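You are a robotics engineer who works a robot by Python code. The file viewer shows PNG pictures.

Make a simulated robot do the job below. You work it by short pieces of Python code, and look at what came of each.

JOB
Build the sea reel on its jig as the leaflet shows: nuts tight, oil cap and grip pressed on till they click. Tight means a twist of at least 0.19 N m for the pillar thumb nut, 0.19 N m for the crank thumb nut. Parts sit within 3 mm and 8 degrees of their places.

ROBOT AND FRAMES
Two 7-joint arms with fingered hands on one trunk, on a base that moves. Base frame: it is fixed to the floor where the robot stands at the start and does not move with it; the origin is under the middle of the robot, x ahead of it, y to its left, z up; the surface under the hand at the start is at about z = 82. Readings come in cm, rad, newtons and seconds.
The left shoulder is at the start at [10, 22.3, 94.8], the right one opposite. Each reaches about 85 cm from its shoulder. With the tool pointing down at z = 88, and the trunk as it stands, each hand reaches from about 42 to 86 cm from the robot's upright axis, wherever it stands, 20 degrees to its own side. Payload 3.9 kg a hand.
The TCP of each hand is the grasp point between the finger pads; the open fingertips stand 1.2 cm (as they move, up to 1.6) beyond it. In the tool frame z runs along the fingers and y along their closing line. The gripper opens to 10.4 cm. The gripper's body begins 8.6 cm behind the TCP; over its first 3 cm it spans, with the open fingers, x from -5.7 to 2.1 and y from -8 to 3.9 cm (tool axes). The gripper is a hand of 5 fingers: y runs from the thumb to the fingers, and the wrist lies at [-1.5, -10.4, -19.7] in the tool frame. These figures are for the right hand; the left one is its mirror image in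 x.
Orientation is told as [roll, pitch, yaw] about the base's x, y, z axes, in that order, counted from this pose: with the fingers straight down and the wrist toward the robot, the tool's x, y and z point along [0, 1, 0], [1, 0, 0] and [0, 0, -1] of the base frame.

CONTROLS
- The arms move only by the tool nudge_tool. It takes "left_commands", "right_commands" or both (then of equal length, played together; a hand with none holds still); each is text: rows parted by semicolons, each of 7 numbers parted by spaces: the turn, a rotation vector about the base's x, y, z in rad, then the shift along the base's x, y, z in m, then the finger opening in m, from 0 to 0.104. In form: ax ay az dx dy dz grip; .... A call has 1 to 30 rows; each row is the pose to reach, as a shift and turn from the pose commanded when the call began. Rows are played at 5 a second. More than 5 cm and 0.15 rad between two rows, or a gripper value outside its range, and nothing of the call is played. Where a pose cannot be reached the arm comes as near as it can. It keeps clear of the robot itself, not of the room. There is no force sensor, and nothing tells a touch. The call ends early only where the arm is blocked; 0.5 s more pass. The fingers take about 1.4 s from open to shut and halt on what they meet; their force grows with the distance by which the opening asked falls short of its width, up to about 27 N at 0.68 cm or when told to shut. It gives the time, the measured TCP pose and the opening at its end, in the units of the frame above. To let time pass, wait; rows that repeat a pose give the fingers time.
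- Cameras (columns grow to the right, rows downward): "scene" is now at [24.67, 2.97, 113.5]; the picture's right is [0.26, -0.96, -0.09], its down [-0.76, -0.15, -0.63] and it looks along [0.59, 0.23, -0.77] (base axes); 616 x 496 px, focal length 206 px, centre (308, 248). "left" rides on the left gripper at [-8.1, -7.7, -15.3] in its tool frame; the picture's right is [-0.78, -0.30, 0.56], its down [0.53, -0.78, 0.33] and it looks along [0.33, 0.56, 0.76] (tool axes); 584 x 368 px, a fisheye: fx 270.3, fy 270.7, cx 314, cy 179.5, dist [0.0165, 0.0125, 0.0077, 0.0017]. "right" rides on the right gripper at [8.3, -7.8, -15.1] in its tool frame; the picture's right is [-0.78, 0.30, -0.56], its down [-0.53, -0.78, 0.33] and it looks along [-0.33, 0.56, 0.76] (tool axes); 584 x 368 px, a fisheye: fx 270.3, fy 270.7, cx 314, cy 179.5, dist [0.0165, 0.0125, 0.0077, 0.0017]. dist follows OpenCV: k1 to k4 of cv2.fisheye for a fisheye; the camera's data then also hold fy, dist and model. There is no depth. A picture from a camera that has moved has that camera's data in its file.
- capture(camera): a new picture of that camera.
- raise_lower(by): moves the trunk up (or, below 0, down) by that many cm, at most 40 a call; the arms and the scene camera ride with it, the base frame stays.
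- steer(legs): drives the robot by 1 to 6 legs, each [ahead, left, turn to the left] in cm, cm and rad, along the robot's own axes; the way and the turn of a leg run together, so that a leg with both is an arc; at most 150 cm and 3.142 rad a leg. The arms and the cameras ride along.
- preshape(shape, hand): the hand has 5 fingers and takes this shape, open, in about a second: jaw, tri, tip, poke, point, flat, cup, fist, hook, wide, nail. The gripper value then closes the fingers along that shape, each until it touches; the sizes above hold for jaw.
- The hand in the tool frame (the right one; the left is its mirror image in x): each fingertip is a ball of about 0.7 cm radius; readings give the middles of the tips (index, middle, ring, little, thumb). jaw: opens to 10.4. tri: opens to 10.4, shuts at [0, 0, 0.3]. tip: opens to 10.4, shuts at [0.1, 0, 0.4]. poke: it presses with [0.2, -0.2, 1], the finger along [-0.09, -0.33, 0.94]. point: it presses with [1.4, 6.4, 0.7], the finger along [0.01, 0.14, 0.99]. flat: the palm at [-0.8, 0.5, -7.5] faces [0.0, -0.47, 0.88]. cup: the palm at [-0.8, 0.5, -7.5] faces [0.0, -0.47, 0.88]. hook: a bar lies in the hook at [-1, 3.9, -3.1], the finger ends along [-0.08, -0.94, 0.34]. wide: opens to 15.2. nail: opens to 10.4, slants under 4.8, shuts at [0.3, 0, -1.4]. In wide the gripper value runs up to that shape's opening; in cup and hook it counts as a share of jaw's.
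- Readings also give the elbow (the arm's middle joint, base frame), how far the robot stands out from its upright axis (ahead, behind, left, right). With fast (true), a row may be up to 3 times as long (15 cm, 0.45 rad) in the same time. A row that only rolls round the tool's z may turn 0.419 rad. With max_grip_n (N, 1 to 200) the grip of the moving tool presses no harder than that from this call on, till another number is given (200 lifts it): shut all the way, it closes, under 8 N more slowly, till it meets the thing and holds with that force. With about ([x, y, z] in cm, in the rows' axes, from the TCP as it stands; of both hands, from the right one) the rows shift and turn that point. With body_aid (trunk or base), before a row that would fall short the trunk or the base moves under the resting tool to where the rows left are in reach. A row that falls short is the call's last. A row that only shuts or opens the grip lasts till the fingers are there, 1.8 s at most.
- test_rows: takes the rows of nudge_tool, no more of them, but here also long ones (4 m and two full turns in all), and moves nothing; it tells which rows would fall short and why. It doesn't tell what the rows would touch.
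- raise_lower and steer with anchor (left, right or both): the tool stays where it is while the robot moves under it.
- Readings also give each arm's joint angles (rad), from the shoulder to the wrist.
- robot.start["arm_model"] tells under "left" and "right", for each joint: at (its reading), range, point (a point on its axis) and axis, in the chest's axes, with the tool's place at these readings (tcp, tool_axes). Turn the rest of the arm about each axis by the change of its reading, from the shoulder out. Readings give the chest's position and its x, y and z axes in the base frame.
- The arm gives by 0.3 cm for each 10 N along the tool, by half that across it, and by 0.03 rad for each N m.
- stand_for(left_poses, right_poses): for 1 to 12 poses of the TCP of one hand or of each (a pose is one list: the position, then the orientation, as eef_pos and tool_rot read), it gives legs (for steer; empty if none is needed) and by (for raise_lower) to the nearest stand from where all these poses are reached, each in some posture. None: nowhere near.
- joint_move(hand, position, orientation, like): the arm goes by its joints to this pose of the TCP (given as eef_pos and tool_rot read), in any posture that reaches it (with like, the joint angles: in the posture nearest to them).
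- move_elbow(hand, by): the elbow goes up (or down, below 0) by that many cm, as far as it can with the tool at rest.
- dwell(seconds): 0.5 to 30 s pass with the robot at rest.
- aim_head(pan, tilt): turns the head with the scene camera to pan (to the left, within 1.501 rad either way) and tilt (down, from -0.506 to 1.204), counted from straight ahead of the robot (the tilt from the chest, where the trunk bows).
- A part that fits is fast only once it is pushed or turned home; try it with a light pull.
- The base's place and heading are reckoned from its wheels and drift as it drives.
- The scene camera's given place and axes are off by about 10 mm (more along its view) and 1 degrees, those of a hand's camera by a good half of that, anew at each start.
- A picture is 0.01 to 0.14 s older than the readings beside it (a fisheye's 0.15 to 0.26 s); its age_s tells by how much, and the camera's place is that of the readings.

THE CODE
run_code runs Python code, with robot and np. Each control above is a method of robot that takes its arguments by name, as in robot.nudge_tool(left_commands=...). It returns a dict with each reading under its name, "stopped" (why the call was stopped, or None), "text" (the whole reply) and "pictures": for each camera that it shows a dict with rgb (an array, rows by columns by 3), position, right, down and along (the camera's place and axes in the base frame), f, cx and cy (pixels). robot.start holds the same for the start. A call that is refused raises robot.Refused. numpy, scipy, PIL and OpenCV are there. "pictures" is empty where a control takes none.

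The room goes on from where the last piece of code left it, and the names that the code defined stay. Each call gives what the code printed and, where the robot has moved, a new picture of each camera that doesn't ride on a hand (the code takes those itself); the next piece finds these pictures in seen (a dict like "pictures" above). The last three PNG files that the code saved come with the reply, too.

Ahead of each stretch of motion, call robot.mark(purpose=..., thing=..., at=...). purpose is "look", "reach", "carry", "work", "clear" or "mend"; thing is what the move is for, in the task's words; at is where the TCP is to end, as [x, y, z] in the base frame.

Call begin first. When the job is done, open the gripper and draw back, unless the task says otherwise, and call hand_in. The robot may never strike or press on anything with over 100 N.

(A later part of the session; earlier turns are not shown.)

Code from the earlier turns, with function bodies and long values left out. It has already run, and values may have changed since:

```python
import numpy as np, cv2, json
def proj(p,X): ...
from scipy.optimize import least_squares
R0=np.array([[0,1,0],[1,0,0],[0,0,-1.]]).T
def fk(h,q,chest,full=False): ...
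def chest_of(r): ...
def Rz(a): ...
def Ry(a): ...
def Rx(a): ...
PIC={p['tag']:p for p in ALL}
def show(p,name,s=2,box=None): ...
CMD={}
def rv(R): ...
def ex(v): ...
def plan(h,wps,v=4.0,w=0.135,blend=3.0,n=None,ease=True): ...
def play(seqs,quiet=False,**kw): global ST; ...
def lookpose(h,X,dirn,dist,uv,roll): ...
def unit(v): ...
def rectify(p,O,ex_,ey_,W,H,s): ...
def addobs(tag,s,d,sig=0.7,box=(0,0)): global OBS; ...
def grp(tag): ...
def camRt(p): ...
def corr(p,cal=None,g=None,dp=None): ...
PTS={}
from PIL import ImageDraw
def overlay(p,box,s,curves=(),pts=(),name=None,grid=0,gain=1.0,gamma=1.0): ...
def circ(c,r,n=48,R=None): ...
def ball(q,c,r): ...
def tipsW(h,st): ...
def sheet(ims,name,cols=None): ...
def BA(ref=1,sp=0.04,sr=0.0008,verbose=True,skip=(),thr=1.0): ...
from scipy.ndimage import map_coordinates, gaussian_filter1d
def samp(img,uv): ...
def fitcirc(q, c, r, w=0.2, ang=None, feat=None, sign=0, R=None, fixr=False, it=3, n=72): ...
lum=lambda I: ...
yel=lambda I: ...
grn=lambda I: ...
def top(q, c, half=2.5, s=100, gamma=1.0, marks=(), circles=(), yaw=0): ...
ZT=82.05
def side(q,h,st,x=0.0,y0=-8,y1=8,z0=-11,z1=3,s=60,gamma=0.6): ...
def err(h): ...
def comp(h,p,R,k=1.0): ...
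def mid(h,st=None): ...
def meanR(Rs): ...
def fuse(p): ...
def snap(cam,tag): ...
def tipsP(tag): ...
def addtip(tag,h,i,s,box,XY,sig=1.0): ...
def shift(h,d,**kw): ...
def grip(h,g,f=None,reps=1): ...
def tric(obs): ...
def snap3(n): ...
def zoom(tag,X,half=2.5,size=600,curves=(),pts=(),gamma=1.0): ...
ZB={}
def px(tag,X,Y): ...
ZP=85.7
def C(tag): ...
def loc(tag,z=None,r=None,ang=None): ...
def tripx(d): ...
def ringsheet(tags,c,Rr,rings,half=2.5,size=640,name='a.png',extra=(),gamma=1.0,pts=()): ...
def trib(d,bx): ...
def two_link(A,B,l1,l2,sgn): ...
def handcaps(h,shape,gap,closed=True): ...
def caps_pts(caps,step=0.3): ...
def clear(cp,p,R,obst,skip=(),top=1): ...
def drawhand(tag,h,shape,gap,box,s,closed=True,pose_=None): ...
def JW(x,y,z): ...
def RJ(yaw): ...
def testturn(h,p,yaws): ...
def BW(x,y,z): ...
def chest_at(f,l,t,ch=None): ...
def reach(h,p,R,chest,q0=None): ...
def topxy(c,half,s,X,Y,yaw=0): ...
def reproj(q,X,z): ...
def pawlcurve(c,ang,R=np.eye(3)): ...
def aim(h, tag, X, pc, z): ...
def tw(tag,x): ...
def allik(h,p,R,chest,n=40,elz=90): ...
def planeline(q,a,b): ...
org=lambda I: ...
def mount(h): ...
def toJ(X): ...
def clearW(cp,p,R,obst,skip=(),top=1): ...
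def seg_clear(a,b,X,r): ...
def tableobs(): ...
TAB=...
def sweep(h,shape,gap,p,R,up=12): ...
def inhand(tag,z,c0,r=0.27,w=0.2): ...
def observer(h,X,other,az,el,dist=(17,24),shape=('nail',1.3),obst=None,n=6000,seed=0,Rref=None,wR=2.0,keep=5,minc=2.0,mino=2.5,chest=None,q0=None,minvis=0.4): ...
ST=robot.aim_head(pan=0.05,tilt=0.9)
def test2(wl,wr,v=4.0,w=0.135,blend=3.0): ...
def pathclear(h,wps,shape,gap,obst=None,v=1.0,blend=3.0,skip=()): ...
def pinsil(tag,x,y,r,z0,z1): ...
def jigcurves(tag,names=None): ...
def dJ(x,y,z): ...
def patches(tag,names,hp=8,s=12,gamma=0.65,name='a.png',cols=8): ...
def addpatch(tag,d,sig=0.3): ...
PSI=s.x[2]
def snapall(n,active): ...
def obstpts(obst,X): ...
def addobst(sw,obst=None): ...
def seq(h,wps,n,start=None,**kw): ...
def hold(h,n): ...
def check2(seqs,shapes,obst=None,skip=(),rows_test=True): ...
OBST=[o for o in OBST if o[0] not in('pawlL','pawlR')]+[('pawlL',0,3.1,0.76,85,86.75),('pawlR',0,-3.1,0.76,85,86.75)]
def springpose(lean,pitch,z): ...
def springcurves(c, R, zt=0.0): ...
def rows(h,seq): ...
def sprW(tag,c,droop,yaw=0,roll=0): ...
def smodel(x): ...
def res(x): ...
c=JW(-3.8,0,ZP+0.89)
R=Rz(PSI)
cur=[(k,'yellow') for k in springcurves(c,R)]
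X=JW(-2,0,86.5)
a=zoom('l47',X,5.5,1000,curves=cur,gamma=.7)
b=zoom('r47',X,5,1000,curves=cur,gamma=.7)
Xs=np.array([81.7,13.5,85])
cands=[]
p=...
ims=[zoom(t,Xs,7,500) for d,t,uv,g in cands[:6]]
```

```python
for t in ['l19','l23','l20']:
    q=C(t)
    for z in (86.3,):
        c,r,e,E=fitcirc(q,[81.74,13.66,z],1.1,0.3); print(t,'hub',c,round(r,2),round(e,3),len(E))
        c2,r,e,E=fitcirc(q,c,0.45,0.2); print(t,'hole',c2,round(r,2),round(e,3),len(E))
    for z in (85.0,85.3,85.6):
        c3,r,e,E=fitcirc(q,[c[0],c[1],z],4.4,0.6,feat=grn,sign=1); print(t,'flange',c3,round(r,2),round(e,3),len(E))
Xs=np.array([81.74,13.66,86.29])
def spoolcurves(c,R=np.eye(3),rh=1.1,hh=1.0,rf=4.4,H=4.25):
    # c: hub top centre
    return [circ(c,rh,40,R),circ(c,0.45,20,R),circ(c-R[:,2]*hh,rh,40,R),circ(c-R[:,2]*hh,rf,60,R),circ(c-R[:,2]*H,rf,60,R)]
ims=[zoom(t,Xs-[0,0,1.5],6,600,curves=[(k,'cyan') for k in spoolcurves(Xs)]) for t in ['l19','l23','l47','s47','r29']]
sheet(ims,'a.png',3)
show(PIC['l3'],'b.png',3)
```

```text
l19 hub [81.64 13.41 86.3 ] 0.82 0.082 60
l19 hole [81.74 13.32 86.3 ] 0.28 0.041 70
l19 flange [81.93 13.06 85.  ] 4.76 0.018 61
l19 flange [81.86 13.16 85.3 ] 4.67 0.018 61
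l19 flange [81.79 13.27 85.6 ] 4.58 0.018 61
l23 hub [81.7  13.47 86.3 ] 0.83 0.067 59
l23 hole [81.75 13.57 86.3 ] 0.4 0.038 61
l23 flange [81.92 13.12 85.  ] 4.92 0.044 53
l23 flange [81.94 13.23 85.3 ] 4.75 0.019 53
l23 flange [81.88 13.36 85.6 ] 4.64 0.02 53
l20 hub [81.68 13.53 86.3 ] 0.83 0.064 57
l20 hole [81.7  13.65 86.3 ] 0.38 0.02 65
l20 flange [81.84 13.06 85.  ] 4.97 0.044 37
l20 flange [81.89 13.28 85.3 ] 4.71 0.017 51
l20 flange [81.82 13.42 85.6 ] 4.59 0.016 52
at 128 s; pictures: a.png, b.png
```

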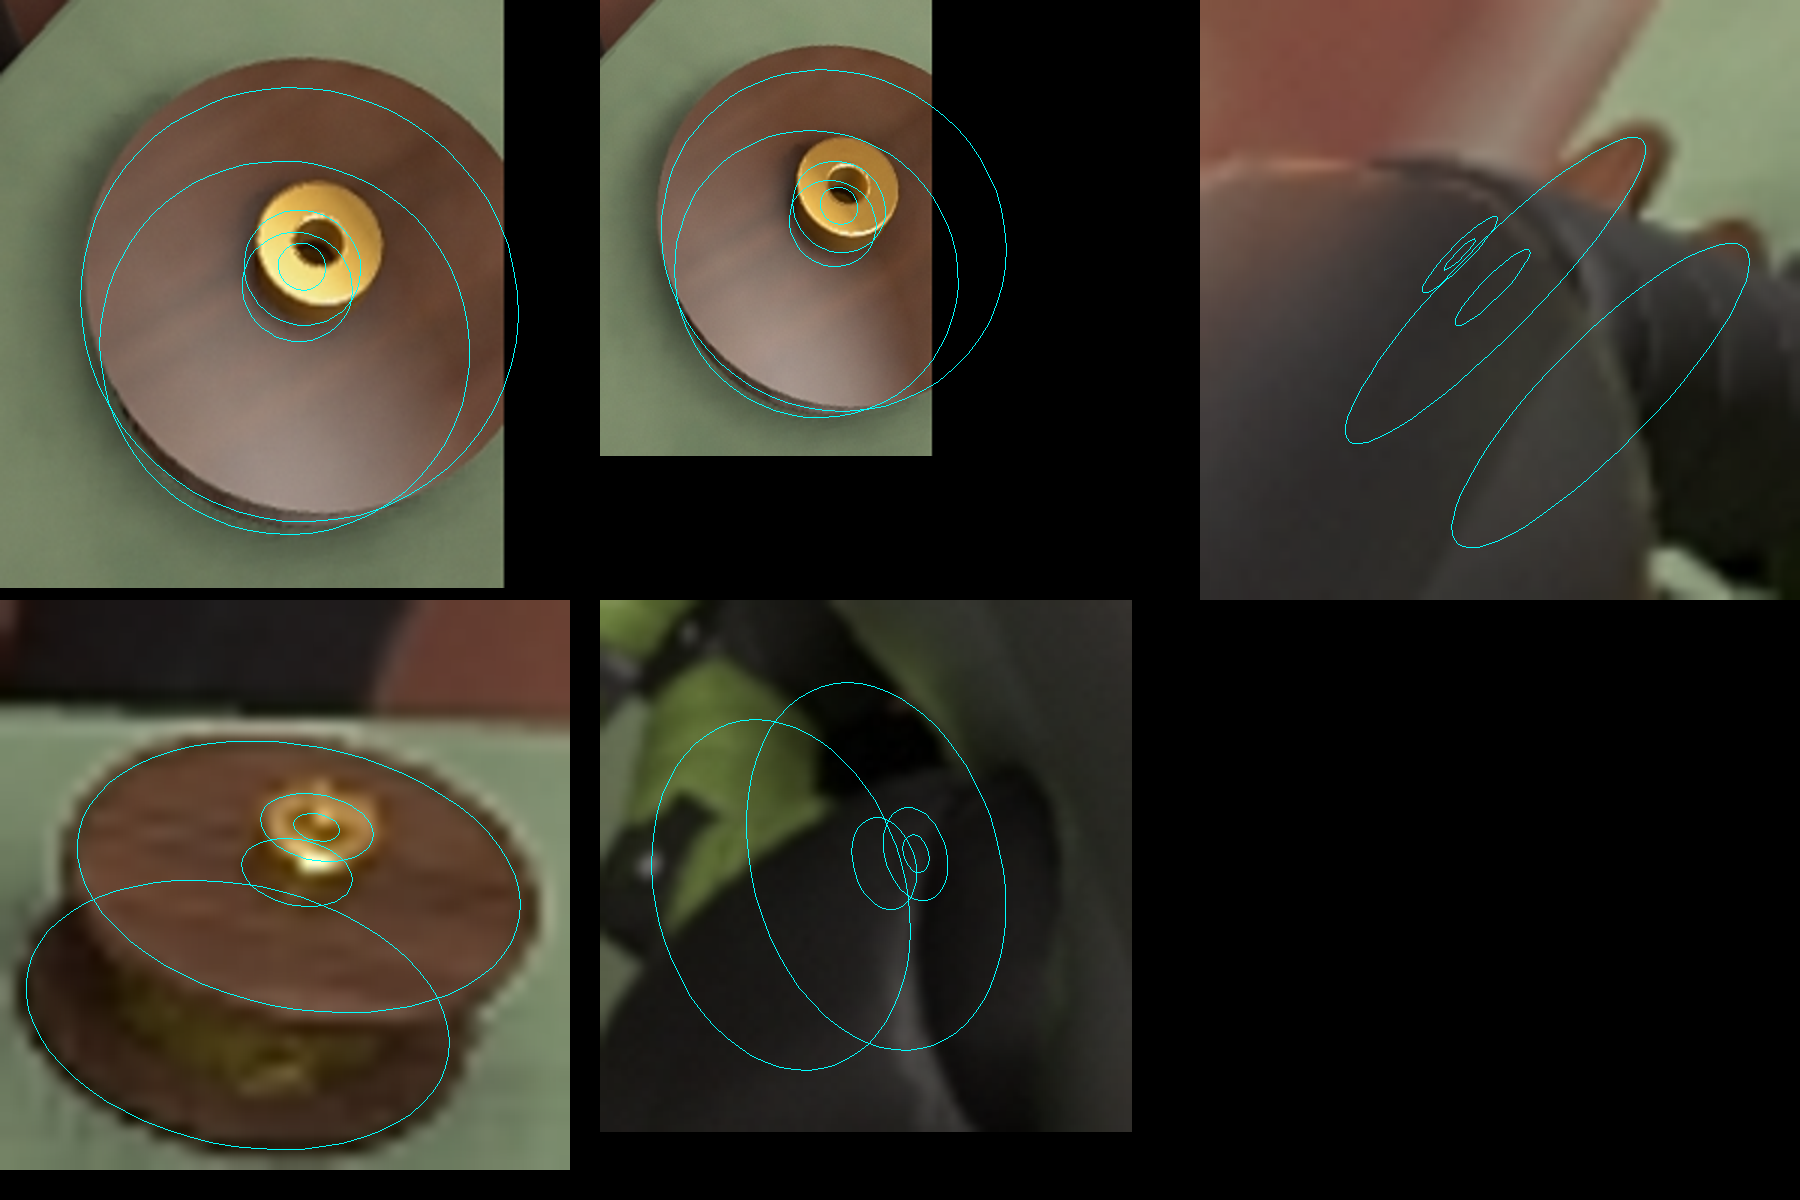

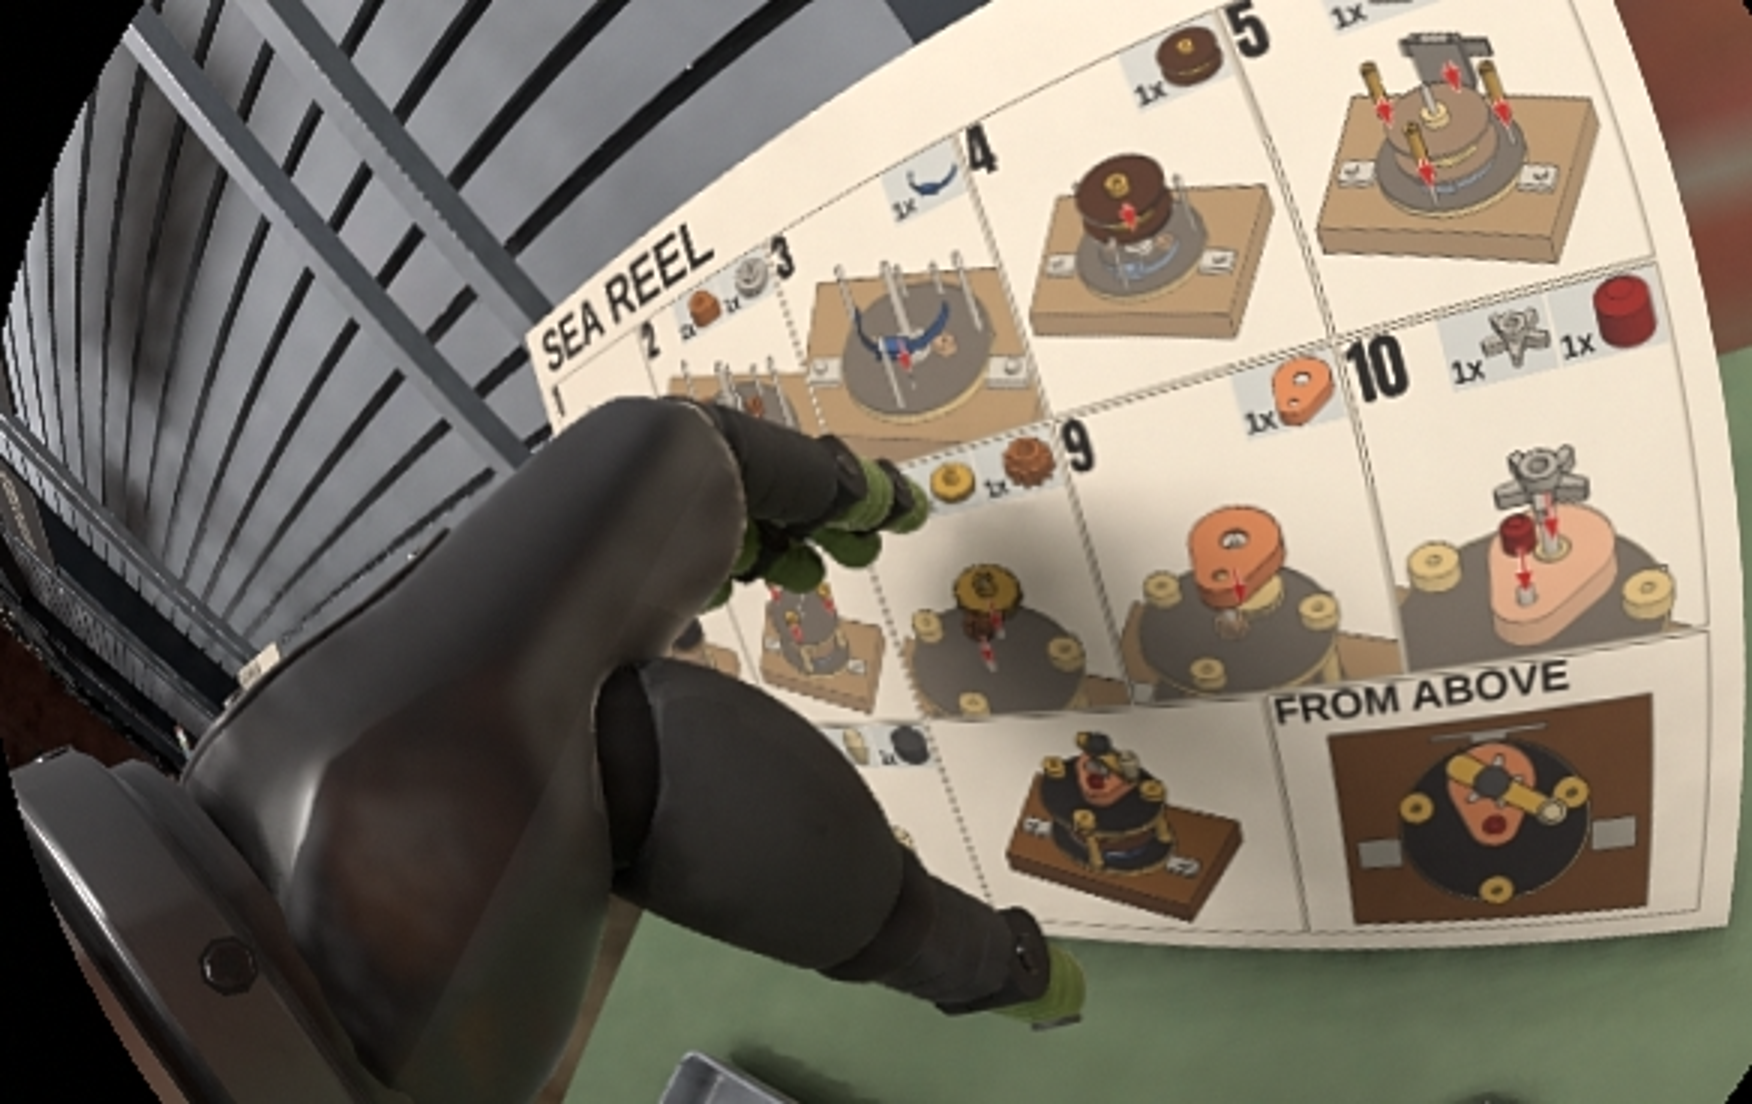

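```python
def tpose(yawj,lean=0,pitch=0,h='right'):
    # fingers down, yawed (deg, jig frame), leaning about the pinch line so that 'up' passes the open side of the hand
    sg=1 if h=='right' else -1
    return Rz(PSI+np.radians(yawj))@R0@Ry(sg*np.radians(lean))@Rx(np.radians(pitch))
print(tpose(0,10).T@[0,0,1])
pcR=np.array([0.27,-0.07,-1.42])
for lean in (0,8,14):
    out=[]
    for yaw in range(-40,200,10):
        R=tpose(yaw,lean); p=JW(0,0,90.4+0.67)-R@pcR
        cs=[clearW(caps_pts(handcaps('right','nail',g)),p,R,OBST)[0] for g in (2.4,3.6)]
        cs2=[clearW(caps_pts(handcaps('right','nail',g)),p,R,OBST,skip=('spindle',))[0] for g in (2.4,3.6)]
        out.append((yaw,min(cs),min(cs2)))
    print(lean); [print('  ',o) for o in out]
```

```text
[ 0.17  0.   -0.98]
0
   (-40, (-0.02, 'spindle', 'mmid'), (1.58, 'stR', 'rprox'))
   (-30, (-0.02, 'spindle', 'mmid'), (1.12, 'stR', 'rprox'))
   (-20, (-0.02, 'spindle', 'mmid'), (0.71, 'stF', 'tprox'))
   (-10, (-0.02, 'spindle', 'mmid'), (0.04, 'stF', 'tprox'))
   (0, (-0.16, 'stF', 'tprox'), (-0.16, 'stF', 'tprox'))
   (10, (-0.02, 'spindle', 'mmid'), (0.32, 'stF', 'tprox'))
   (20, (-0.02, 'spindle', 'mmid'), (1.07, 'stF', 'tprox'))
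   (30, (-0.02, 'spindle', 'mmid'), (1.88, 'stR', 'lmid'))
   (40, (-0.02, 'spindle', 'mmid'), (1.6, 'stL', 'iprox'))
   (50, (-0.02, 'spindle', 'mmid'), (0.78, 'stL', 'iprox'))
   (60, (-0.02, 'spindle', 'mmid'), (0.08, 'stL', 'iprox'))
   (70, (-0.17, 'stL', 'imid'), (-0.17, 'stL', 'imid'))
   (80, (-0.02, 'spindle', 'mmid'), (0.33, 'stL', 'imid'))
   (90, (-0.02, 'spindle', 'mmid'), (0.73, 'stR', 'tprox'))
   (100, (-0.02, 'spindle', 'mmid'), (0.05, 'stR', 'tprox'))
   (110, (-0.16, 'stR', 'tprox'), (-0.16, 'stR', 'tprox'))
   (120, (-0.02, 'spindle', 'mmid'), (0.31, 'stR', 'tprox'))
   (130, (-0.02, 'spindle', 'mmid'), (0.68, 'stL', 'lprox'))
   (140, (-0.02, 'spindle', 'mmid'), (0.63, 'stL', 'lprox'))
   (150, (-0.02, 'spindle', 'mmid'), (0.97, 'stL', 'lprox'))
   (160, (-0.02, 'spindle', 'mmid'), (0.79, 'stF', 'iprox'))
   (170, (-0.02, 'spindle', 'mmid'), (0.08, 'stF', 'iprox'))
   (180, (-0.18, 'stF', 'imid'), (-0.18, 'stF', 'imid'))
   (190, (-0.02, 'spindle', 'mmid'), (0.31, 'stF', 'imid'))
8
   (-40, (0.33, 'spindle', 'mmid'), (1.49, 'stR', 'mprox'))
   (-30, (0.33, 'spindle', 'mmid'), (0.99, 'stR', 'rprox'))
   (-20, (0.33, 'spindle', 'mmid'), (0.61, 'stR', 'rprox'))
   (-10, (-0.02, 'stF', 'tprox'), (-0.02, 'stF', 'tprox'))
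   (0, (-0.15, 'stR', 'lprox'), (-0.15, 'stR', 'lprox'))
   (10, (0.3, 'stR', 'lprox'), (0.3, 'stR', 'lprox'))
   (20, (0.33, 'spindle', 'mmid'), (0.79, 'stR', 'lmid'))
   (30, (0.33, 'spindle', 'mmid'), (1.17, 'stR', 'lmid'))
   (40, (0.33, 'spindle', 'mmid'), (1.55, 'stR', 'lmid'))
   (50, (0.33, 'spindle', 'mmid'), (1.11, 'stL', 'iprox'))
   (60, (0.32, 'stL', 'iprox'), (0.32, 'stL', 'iprox'))
   (70, (-0.17, 'stL', 'imid'), (-0.17, 'stL', 'imid'))
   (80, (0.09, 'stL', 'iprox'), (0.09, 'stL', 'iprox'))
   (90, (0.33, 'spindle', 'mmid'), (0.64, 'stR', 'tprox'))
   (100, (-0.01, 'stR', 'tprox'), (-0.01, 'stR', 'tprox'))
   (110, (-0.14, 'stR', 'tprox'), (-0.14, 'stR', 'tprox'))
   (120, (0.33, 'spindle', 'mmid'), (0.38, 'stR', 'tprox'))
   (130, (0.07, 'stL', 'lprox'), (0.07, 'stL', 'lprox'))
   (140, (-0.14, 'stL', 'lprox'), (-0.14, 'stL', 'lprox'))
   (150, (0.32, 'stL', 'lprox'), (0.32, 'stL', 'lprox'))
   (160, (0.33, 'spindle', 'mmid'), (0.8, 'stL', 'lmid'))
   (170, (0.33, 'spindle', 'mmid'), (0.33, 'stF', 'iprox'))
   (180, (-0.17, 'stF', 'imid'), (-0.17, 'stF', 'imid'))
   (190, (0.08, 'stF', 'iprox'), (0.08, 'stF', 'iprox'))
14
   (-40, (0.57, 'spindle', 'mmid'), (1.34, 'stR', 'iprox'))
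   (-30, (0.57, 'spindle', 'mmid'), (0.91, 'stR', 'rprox'))
   (-20, (0.39, 'stR', 'rprox'), (0.39, 'stR', 'rprox'))
   (-10, (-0.18, 'stR', 'lprox'), (-0.18, 'stR', 'lprox'))
   (0, (-0.71, 'stR', 'lprox'), (-0.71, 'stR', 'lprox'))
   (10, (-0.2, 'stR', 'lmid'), (-0.2, 'stR', 'lmid'))
   (20, (0.26, 'stR', 'lmid'), (0.26, 'stR', 'lmid'))
   (30, (0.57, 'spindle', 'mmid'), (0.63, 'stR', 'lmid'))
   (40, (0.57, 'spindle', 'mmid'), (1.13, 'stR', 'lmid'))
   (50, (0.57, 'spindle', 'mmid'), (1.32, 'stL', 'imid'))
   (60, (0.51, 'stL', 'imid'), (0.51, 'stL', 'imid'))
   (70, (-0.12, 'stL', 'imid'), (-0.12, 'stL', 'imid'))
   (80, (-0.08, 'stL', 'iprox'), (-0.08, 'stL', 'iprox'))
   (90, (0.51, 'stR', 'tprox'), (0.51, 'stR', 'tprox'))
   (100, (-0.05, 'stR', 'tprox'), (-0.05, 'stR', 'tprox'))
   (110, (-0.12, 'stR', 'tprox'), (-0.12, 'stR', 'tprox'))
   (120, (0.38, 'stL', 'rprox'), (0.38, 'stL', 'rprox'))
   (130, (-0.2, 'stL', 'lprox'), (-0.2, 'stL', 'lprox'))
   (140, (-0.71, 'stL', 'lprox'), (-0.71, 'stL', 'lprox'))
   (150, (-0.18, 'stL', 'lmid'), (-0.18, 'stL', 'lmid'))
   (160, (0.27, 'stL', 'lmid'), (0.27, 'stL', 'lmid'))
   (170, (0.51, 'stF', 'imid'), (0.51, 'stF', 'imid'))
   (180, (-0.12, 'stF', 'imid'), (-0.12, 'stF', 'imid'))
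   (190, (-0.09, 'stF', 'imid'), (-0.09, 'stF', 'imid'))
at 128 s; pictures: none, as the robot has not moved
```

```python
def views(X,n=8,grps=None):
    cands=[]
    for t,p in PIC.items():
        try:
            if grps and grp(t) not in grps: continue
            q=C(t); uv=proj(q,X)[0]; d=np.linalg.norm(q['position']-X)
            if (X-q['position'])@q['along']>0 and 10<uv[0]<q['rgb'].shape[1]-10 and 10<uv[1]<q['rgb'].shape[0]-10: cands.append((round(float(d),1),t))
        except Exception as e: pass
    cands.sort(); return cands[:n]
Xp=np.array([47.0,60.3,86])
v=views(Xp,14); print(v)
sheet([zoom(t,Xp,9,450) for d,t in v[:12]],'a.png',4)
def camat(h,p,R):
    tm,Rm=mount(h); q=dict(PIC[h[0]+'47']); A=R@Rm
    q.update(position=p+R@tm,right=A[:,0],down=A[:,1],along=A[:,2]); return q
q=camat('left',*PIC['l47']['tool']); print(q['position'],C('l47')['position'],q['along'],C('l47')['along'])
for yaw in range(-150,-30,10):
  for z in (91,88):
    R=tpose(yaw,0,h='left'); p=np.array([47.75,55.8,z]); q=camat('left',p,R)
    cp=caps_pts(handcaps('left','tip',3),1.0); own=np.array([k!='cam' for k in cp[2]]); W=p+cp[0][own]@R.T
    print(yaw,z,q['position'],[(np.round(proj(q,JW(0,0,zz))[0]),round(seg_clear(JW(0,0,zz),q['position'],W,cp[1][own]),1)) for zz in (90,94.5,99)])
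```

```text
[(16.1, 'l5'), (16.1, 'l5b'), (16.1, 'l6'), (20.3, 'l12'), (20.9, 'l8'), (20.9, 'l9'), (21.6, 'l11'), (21.9, 'l14'), (22.7, 'l7'), (22.9, 'l10'), (26.0, 'l4'), (35.0, 'l29'), (38.3, 'l24'), (42.8, 'r31')]
[39.41 51.38 97.17] [39.53 51.25 97.17] [ 0.57 -0.66 -0.49] [ 0.57 -0.66 -0.49]
-150 91 [ 47.85  65.96 105.38] [(array([207., 125.]), np.float64(0.5)), (array([180., 109.]), np.float64(1.7)), (array([150.,  92.]), np.float64(2.7))]
-150 88 [ 47.85  65.96 102.38] [(array([189., 115.]), np.float64(1.3)), (array([160.,  98.]), np.float64(2.4)), (array([129.,  80.]), np.float64(3.3))]
-140 91 [ 46.08  65.82 105.38] [(array([226.,  99.]), np.float64(1.6)), (array([199.,  81.]), np.float64(2.6)), (array([170.,  61.]), np.float64(3.6))]
-140 88 [ 46.08  65.82 102.38] [(array([208.,  87.]), np.float64(2.2)), (array([180.,  68.]), np.float64(3.3)), (array([149.,  48.]), np.float64(4.1))]
-130 91 [ 44.37  65.38 105.38] [(array([247.,  74.]), np.float64(3.0)), (array([221.,  54.]), np.float64(3.7)), (array([193.,  32.]), np.float64(4.6))]
-130 88 [ 44.37  65.38 102.38] [(array([230.,  61.]), np.float64(3.4)), (array([202.,  40.]), np.float64(4.3)), (array([172.,  17.]), np.float64(4.9))]
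-120 91 [ 42.75  64.64 105.38] [(array([272.,  52.]), np.float64(4.4)), (array([247.,  29.]), np.float64(4.9)), (array([218.,   4.]), np.float64(5.4))]
-120 88 [ 42.75  64.64 102.38] [(array([255.,  37.]), np.float64(4.7)), (array([228.,  13.]), np.float64(5.3)), (array([198., -13.]), np.float64(5.4))]
-110 91 [ 41.29  63.64 105.38] [(array([299.,  32.]), np.float64(5.4)), (array([275.,   6.]), np.float64(5.4)), (array([248., -22.]), np.float64(5.4))]
-110 88 [ 41.29  63.64 102.38] [(array([283.,  15.]), np.float64(5.4)), (array([257., -12.]), np.float64(5.4)), (array([227., -41.]), np.float64(5.4))]
-100 91 [ 40.03  62.4  105.38] [(array([330.,  15.]), np.float64(5.4)), (array([307., -14.]), np.float64(5.4)), (array([280., -46.]), np.float64(5.4))]
-100 88 [ 40.03  62.4  102.38] [(array([315.,  -4.]), np.float64(5.4)), (array([290., -35.]), np.float64(5.4)), (array([260., -69.]), np.float64(5.4))]
-90 91 [ 39.    60.96 105.38] [(array([364.,   1.]), np.float64(5.4)), (array([343., -32.]), np.float64(5.4)), (array([317., -68.]), np.float64(5.4))]
-90 88 [ 39.    60.96 102.38] [(array([350., -20.]), np.float64(5.4)), (array([326., -56.]), np.float64(5.4)), (array([297., -95.]), np.float64(5.4))]
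-80 91 [ 38.24  59.36 105.38] [(array([401.,  -8.]), np.float64(5.4)), (array([383., -45.]), np.float64(5.4)), (array([359., -88.]), np.float64(5.4))]
-80 88 [ 38.24  59.36 102.38] [(array([390., -32.]), np.float64(5.4)), (array([368., -73.]), np.float64(5.4)), (array([ 340., -119.]), np.float64(5.4))]
-70 91 [ 37.76  57.66 105.38] [(array([442., -12.]), np.float64(5.4)), (array([428., -54.]), np.float64(5.4)), (array([ 407., -104.]), np.float64(5.4))]
-70 88 [ 37.76  57.66 102.38] [(array([433., -40.]), np.float64(5.4)), (array([415., -87.]), np.float64(5.4)), (array([ 390., -142.]), np.float64(5.4))]
-60 91 [ 37.59  55.9  105.38] [(array([487., -10.]), np.float64(5.4)), (array([478., -57.]), np.float64(5.4)), (array([ 464., -116.]), np.float64(5.4))]
-60 88 [ 37.59  55.9  102.38] [(array([482., -40.]), np.float64(5.4)), (array([469., -95.]), np.float64(5.4)), (array([ 450., -163.]), np.float64(5.4))]
-50 91 [ 37.73  54.13 105.38] [(array([535.,   1.]), np.float64(5.4)), (array([535., -52.]), np.float64(5.4)), (array([ 530., -121.]), np.float64(5.4))]
-50 88 [ 37.73  54.13 102.38] [(array([535., -32.]), np.float64(5.4)), (array([532., -96.]), np.float64(5.4)), (array([ 524., -180.]), np.float64(5.4))]
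-40 91 [ 38.17  52.42 105.38] [(array([586.,  23.]), np.float64(5.4)), (array([598., -34.]), np.float64(5.4)), (array([ 611., -116.]), np.float64(5.4))]
-40 88 [ 38.17  52.42 102.38] [(array([594., -13.]), np.float64(5.4)), (array([607., -86.]), np.float64(5.4)), (array([ 620., -192.]), np.float64(5.4))]
at 128 s; pictures: none, as the robot has not moved
```

View /workdir/runs/start0/a.png

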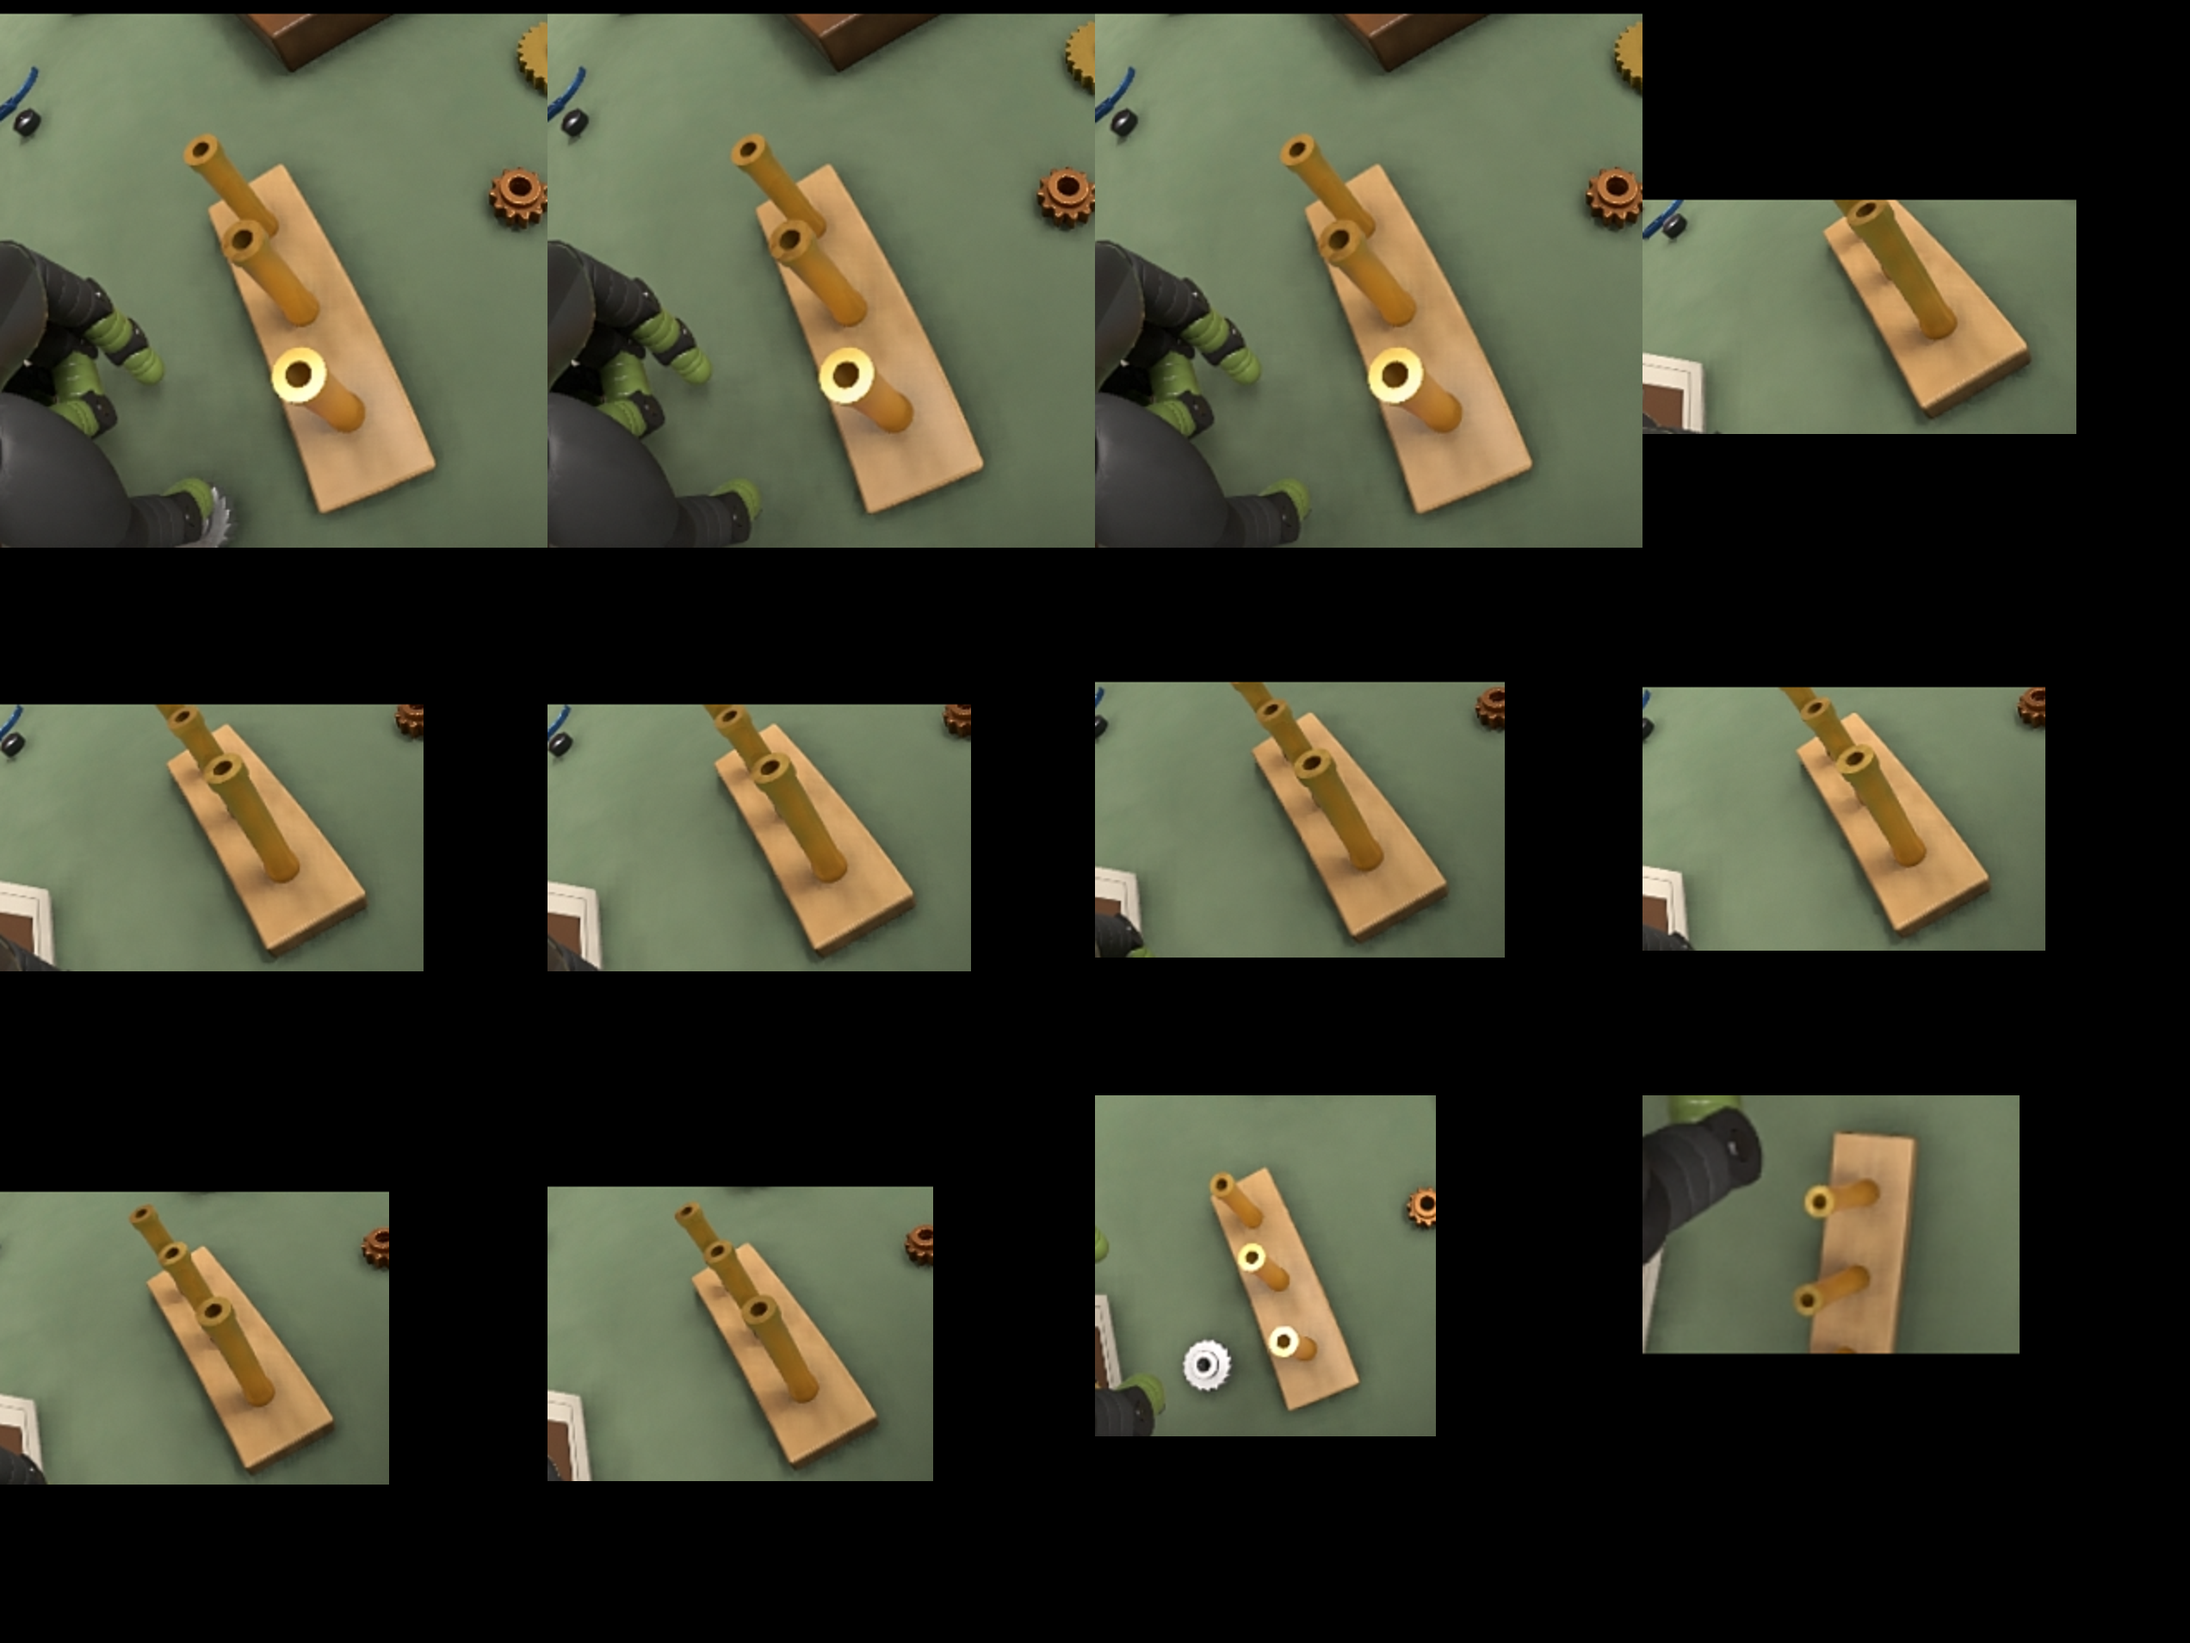

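```python
OBST=[o for o in OBST if o[0] not in ('sgL','sgR')]
Xs=np.array([81.72,13.45,86.45]); 
for yaw in (-10,0,10,20):
    Rg=tpose(yaw,8); pg=np.r_[Xs[:2],85.5+0.67]-Rg@pcR
    q,e=reach('right',pg,Rg,chest_of(ST)); print(yaw,pg,q,round(e,3),fk('right',q,chest_of(ST),True)[2][3])
Rg=tpose(0,8); pg=np.r_[Xs[:2],85.5+0.67]-Rg@pcR
p0,R_0=CMD['right']
wps=[(p0+[0,0,9.5],R_0,3.9),(p0+[1.5,-2,13],None,3.9),(np.array([62,20,99.]),ex(0.62*rv(Rg@R_0.T))@R_0,3.7),(pg+[-2,0,8],Rg,3.6),(pg+[0,0,3],Rg,3.6)]
s1=plan('right',wps[:1],v=2.0,ease=False)
s2=seq('right',wps[1:],None,start=s1[-1],v=4.5,blend=3)
sR=s1+s2
check2({'right':sR},{'left':('nail',2.5),'right':('nail',3.9)})
```

```text
-10 [81.79 13.38 84.73] [ 1.84  0.5  -1.95  0.93  1.53 -0.78  0.76] 0.0 [ 44.82  -4.54 109.22]
0 [81.8  13.39 84.73] [ 1.84  0.49 -1.98  0.86  1.77 -0.73  0.42] 0.001 [ 44.84  -4.48 109.23]
10 [81.81 13.41 84.73] [ 1.82  0.47 -1.98  0.76  2.02 -0.74  0.05] 0.002 [ 45.06  -3.83 108.72]
20 [81.82 13.42 84.73] [ 1.79  0.42 -1.96  0.59  2.23 -0.84 -0.32] 0.001 [ 45.49  -2.22 107.72]
21 rows {'left': (99,), 'right': (0.23, 'stF', 'mtip', 0), 'both': (12.1, 9)}
every row is in reach
at 128 s; pictures: scene
```

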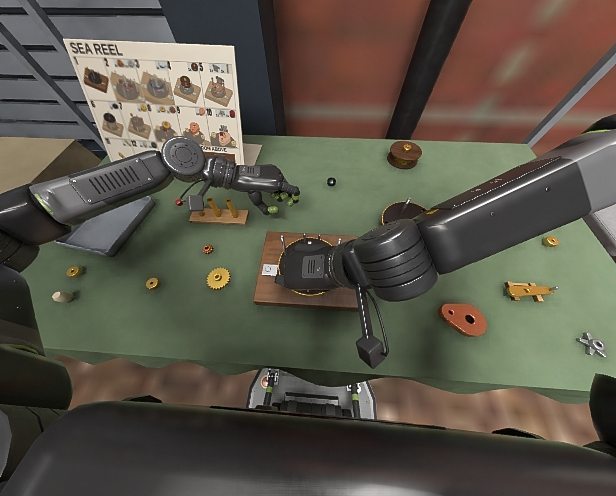

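```python
robot.mark(purpose='reach',thing='wooden spool',at=list(map(float,pg)))
play({'right':sR})
snapall(48,'right'); loc('l48')
c=JW(-3.8,0,ZP+0.89); R=Rz(PSI)
cur=[(k,'yellow') for k in springcurves(c,R)]
a=zoom('l48',JW(-1,0,86.5),6,1000,curves=cur,gamma=.7); a.save('a.png')
b=zoom('r48',Xs-[0,0,1],6,900,curves=[(k,'cyan') for k in spoolcurves(Xs,rh=1.2,hh=.95,rf=4.6,H=4.45)]); b.save('b.png')
print(ST['right_joint angles'],ST['chest position'])
```

```text
right t=133.8 pos [81.81 13.47 87.63] err [ 0.01  0.08 -0.1 ] rerr [ 0.    0.12 -0.09] gap 3.65
l48 adj [ 0.05 -0.11  0.  ] r 6.61 rms 0.016 n 157
[1.866, 0.508, -1.934, 0.881, 1.733, -0.787, 0.433] [6.1, 25.82, 107.34]
at 134 s; pictures: scene, a.png, b.png
```

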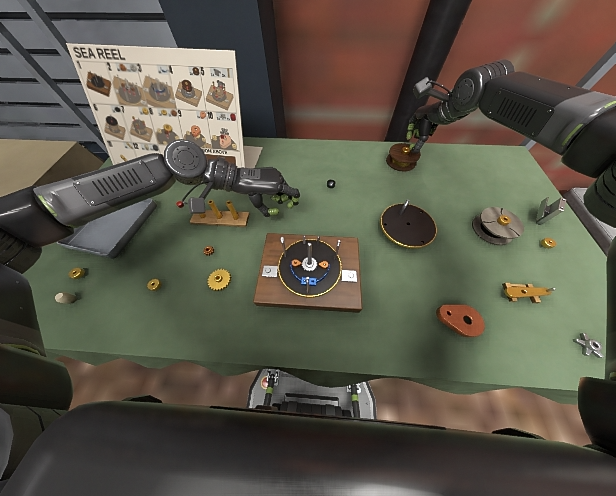

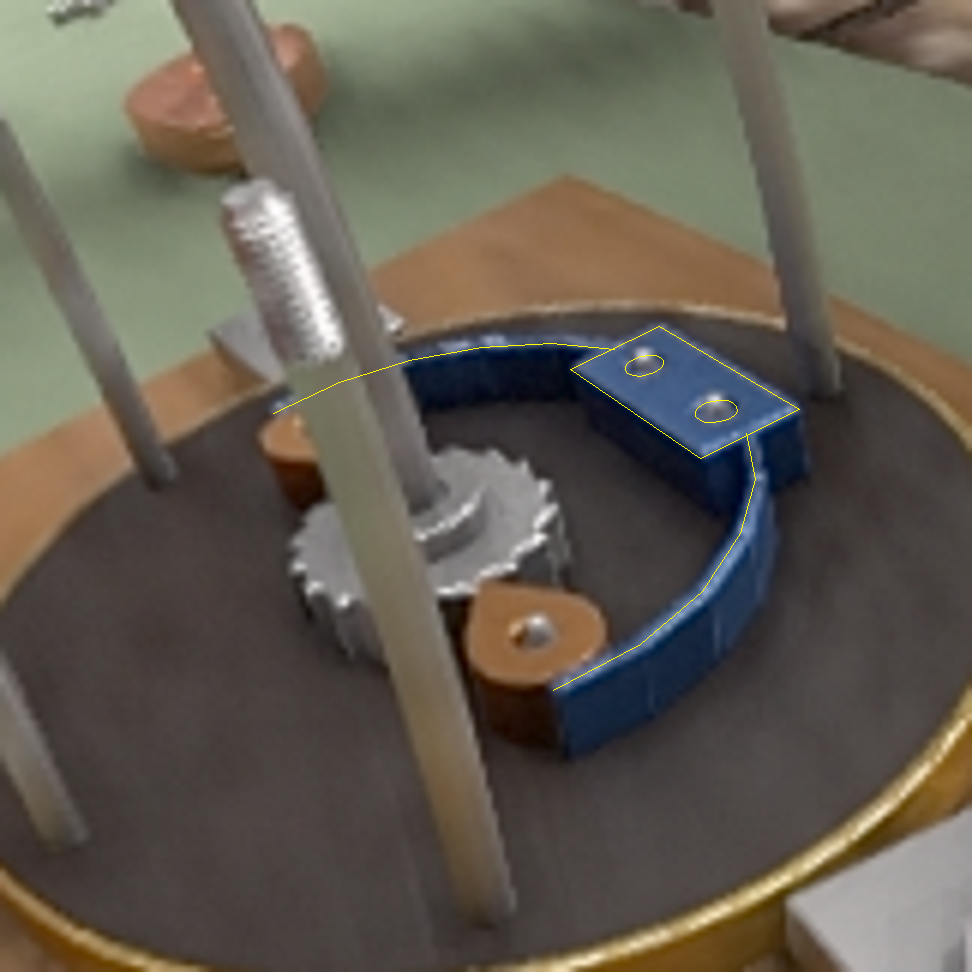

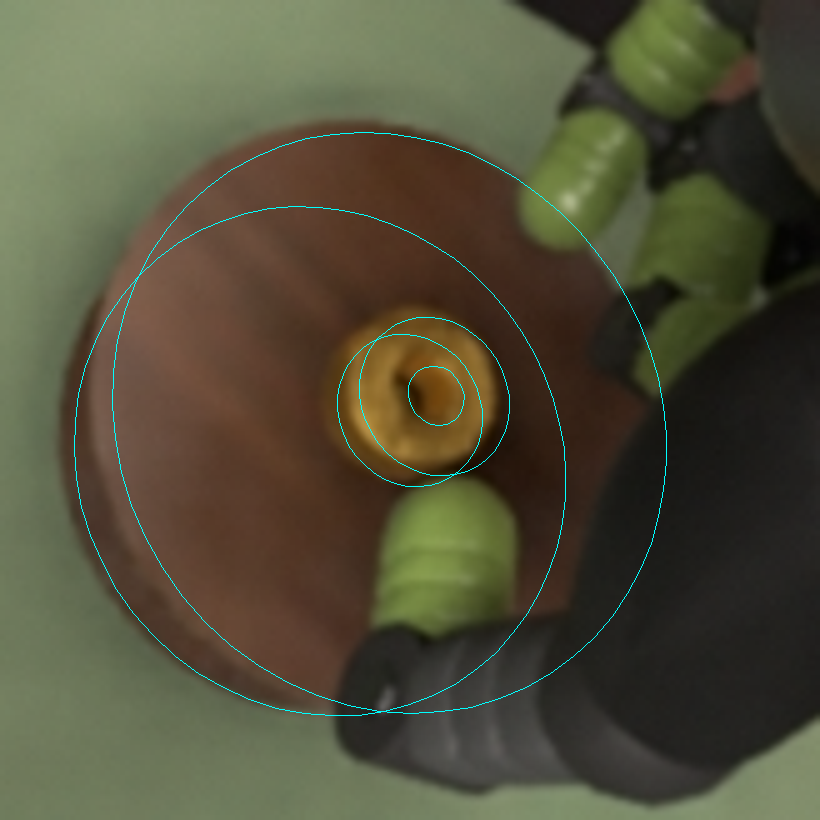

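```python
def edgefit(model,x0,prior=None,ws=(5,3,2),fs=0.5,gmin=2.0,verbose=True):
    # model(x) -> list of (tag, 3D polyline points, feat or None, sign); edges are searched along the picture normals
    x=np.array(x0,float); Q={}
    for w in ws:
        M=model(x); D=[]
        for t,X,feat,sg in M:
            q=Q.setdefault(t,C(t)); uv=proj(q,X); tg=np.gradient(uv,axis=0); nn=np.c_[tg[:,1],-tg[:,0]]; nn/=np.linalg.norm(nn,axis=1)[:,None]+1e-9
            if sg: # normal away from the curve's middle
                if ((uv-uv.mean(0))*nn).sum()<0: nn=-nn
            o=np.linspace(-w-1,w+1,int(8*(w+1))+1); I=samp(q['rgb'],uv[:,None]+o[None,:,None]*nn[:,None]); h=o[1]-o[0]
            if feat is None: G=np.linalg.norm(np.gradient(gaussian_filter1d(I,2,axis=1),axis=1),axis=2)/h
            else:
                G=np.gradient(gaussian_filter1d(feat(I),2,axis=1),axis=1)/h; G=np.abs(G) if sg==0 else G*sg
            j=G[:,4:-4].argmax(1)+4; ii=np.arange(len(uv)); g=G[ii,j]; den=G[ii,j-1]-2*g+G[ii,j+1]
            off=np.clip(0.5*(G[ii,j-1]-G[ii,j+1])/np.where(den<0,den,-1e9),-1,1); e=uv+(o[j]+off*h)[:,None]*nn
            H,W=q['rgb'].shape[:2]
            ok=(j>4)&(j<len(o)-5)&(g>max(gmin,0.3*np.median(g)))&(e[:,0]>3)&(e[:,1]>3)&(e[:,0]<W-4)&(e[:,1]<H-4)
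            D.append((e,nn,ok))
        def res(x):
            r=[(((proj(Q[t],X)-e)*nn).sum(1))[ok] for (t,X,f_,sg),(e,nn,ok) in zip(model(x),D)]
            return np.concatenate(r+([np.array(prior(x),float)*fs] if prior else []))
        npri=len(prior(x)) if prior else 0
        def loss(z):
            rho=np.vstack([np.log1p(z),1/(1+z),-1/(1+z)**2])
            if npri: rho[0,-npri:]=z[-npri:]; rho[1,-npri:]=1; rho[2,-npri:]=0
            return rho
        s=least_squares(res,x,loss=loss,f_scale=fs); x=s.x
    if verbose: print('fit',np.round(x,3),'mad %.2f'%(np.median(np.abs(s.fun))*1.48),'n',[int(d[2].sum()) for d in D])
    global EF; EF=[(t,d[0][d[2]]) for (t,_,_,_),d in zip(M,D)]
    return x
def efshow(tag,X,half,size,model,x,gamma=1.0,extra=()):
    im=zoom(tag,X,half,size,curves=[(c,'cyan') for t,c,_,_ in model(x) if t==tag]+list(extra),gamma=gamma); d=ImageDraw.Draw(im); s_,b=ZB[tag]
    for t,e in EF:
        if t==tag:
            for p_ in (e+0.5-b)*s_: d.ellipse([p_[0]-1.2,p_[1]-1.2,p_[0]+1.2,p_[1]+1.2],fill='magenta')
    return im
def arc(c,r,a0,a1,n=40,R=np.eye(3)):
    a=np.radians(np.linspace(a0,a1,n)); return np.array(c)+r*np.c_[np.cos(a),np.sin(a),0*a]@R.T
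def facing(tag,c):
    d=C(tag)['position']-c; return np.degrees(np.arctan2(d[1],d[0]))
TG=['l19','l23','l20','r48']
def mspool(x):
    zh,zf,rh,rf=x[:4]; out=[]
    for k,t in enumerate(TG):
        cx,cy=x[4+2*k:6+2*k]; a=facing(t,np.array([cx,cy,85.]))
        out.append((t,arc([cx,cy,zh],rh,a+80,a+280,30),yel,-1))
        out.append((t,arc([cx,cy,zf],rh,a-70,a+70,24),yel,-1))
        if t!='r48': out.append((t,arc([cx,cy,zf],rf,a+70,a+290,60),grn,1))
        else: out.append((t,arc([cx,cy,zf],rf,a-130,a-60,30),grn,1))
        out.append((t,arc([cx,cy,ZT+0.15],rf,a-35,a+35,30),grn,1))
    return out
x=edgefit(mspool,[86.45,85.5,1.2,4.6]+[81.8,13.3]*3+[81.75,13.75],ws=(7,4,2))
sheet([efshow(t,Xs-[0,0,1],6,700,mspool,x) for t in TG],'a.png',2)
```

```text
fit [86.53 85.48  1.18  4.62 81.83 13.17 81.92 13.26 81.86 13.32 81.7  13.7 ] mad 0.44 n [30, 21, 41, 30, 30, 22, 34, 30, 30, 23, 33, 30, 30, 24, 30, 30]
at 134 s; pictures: a.png
```

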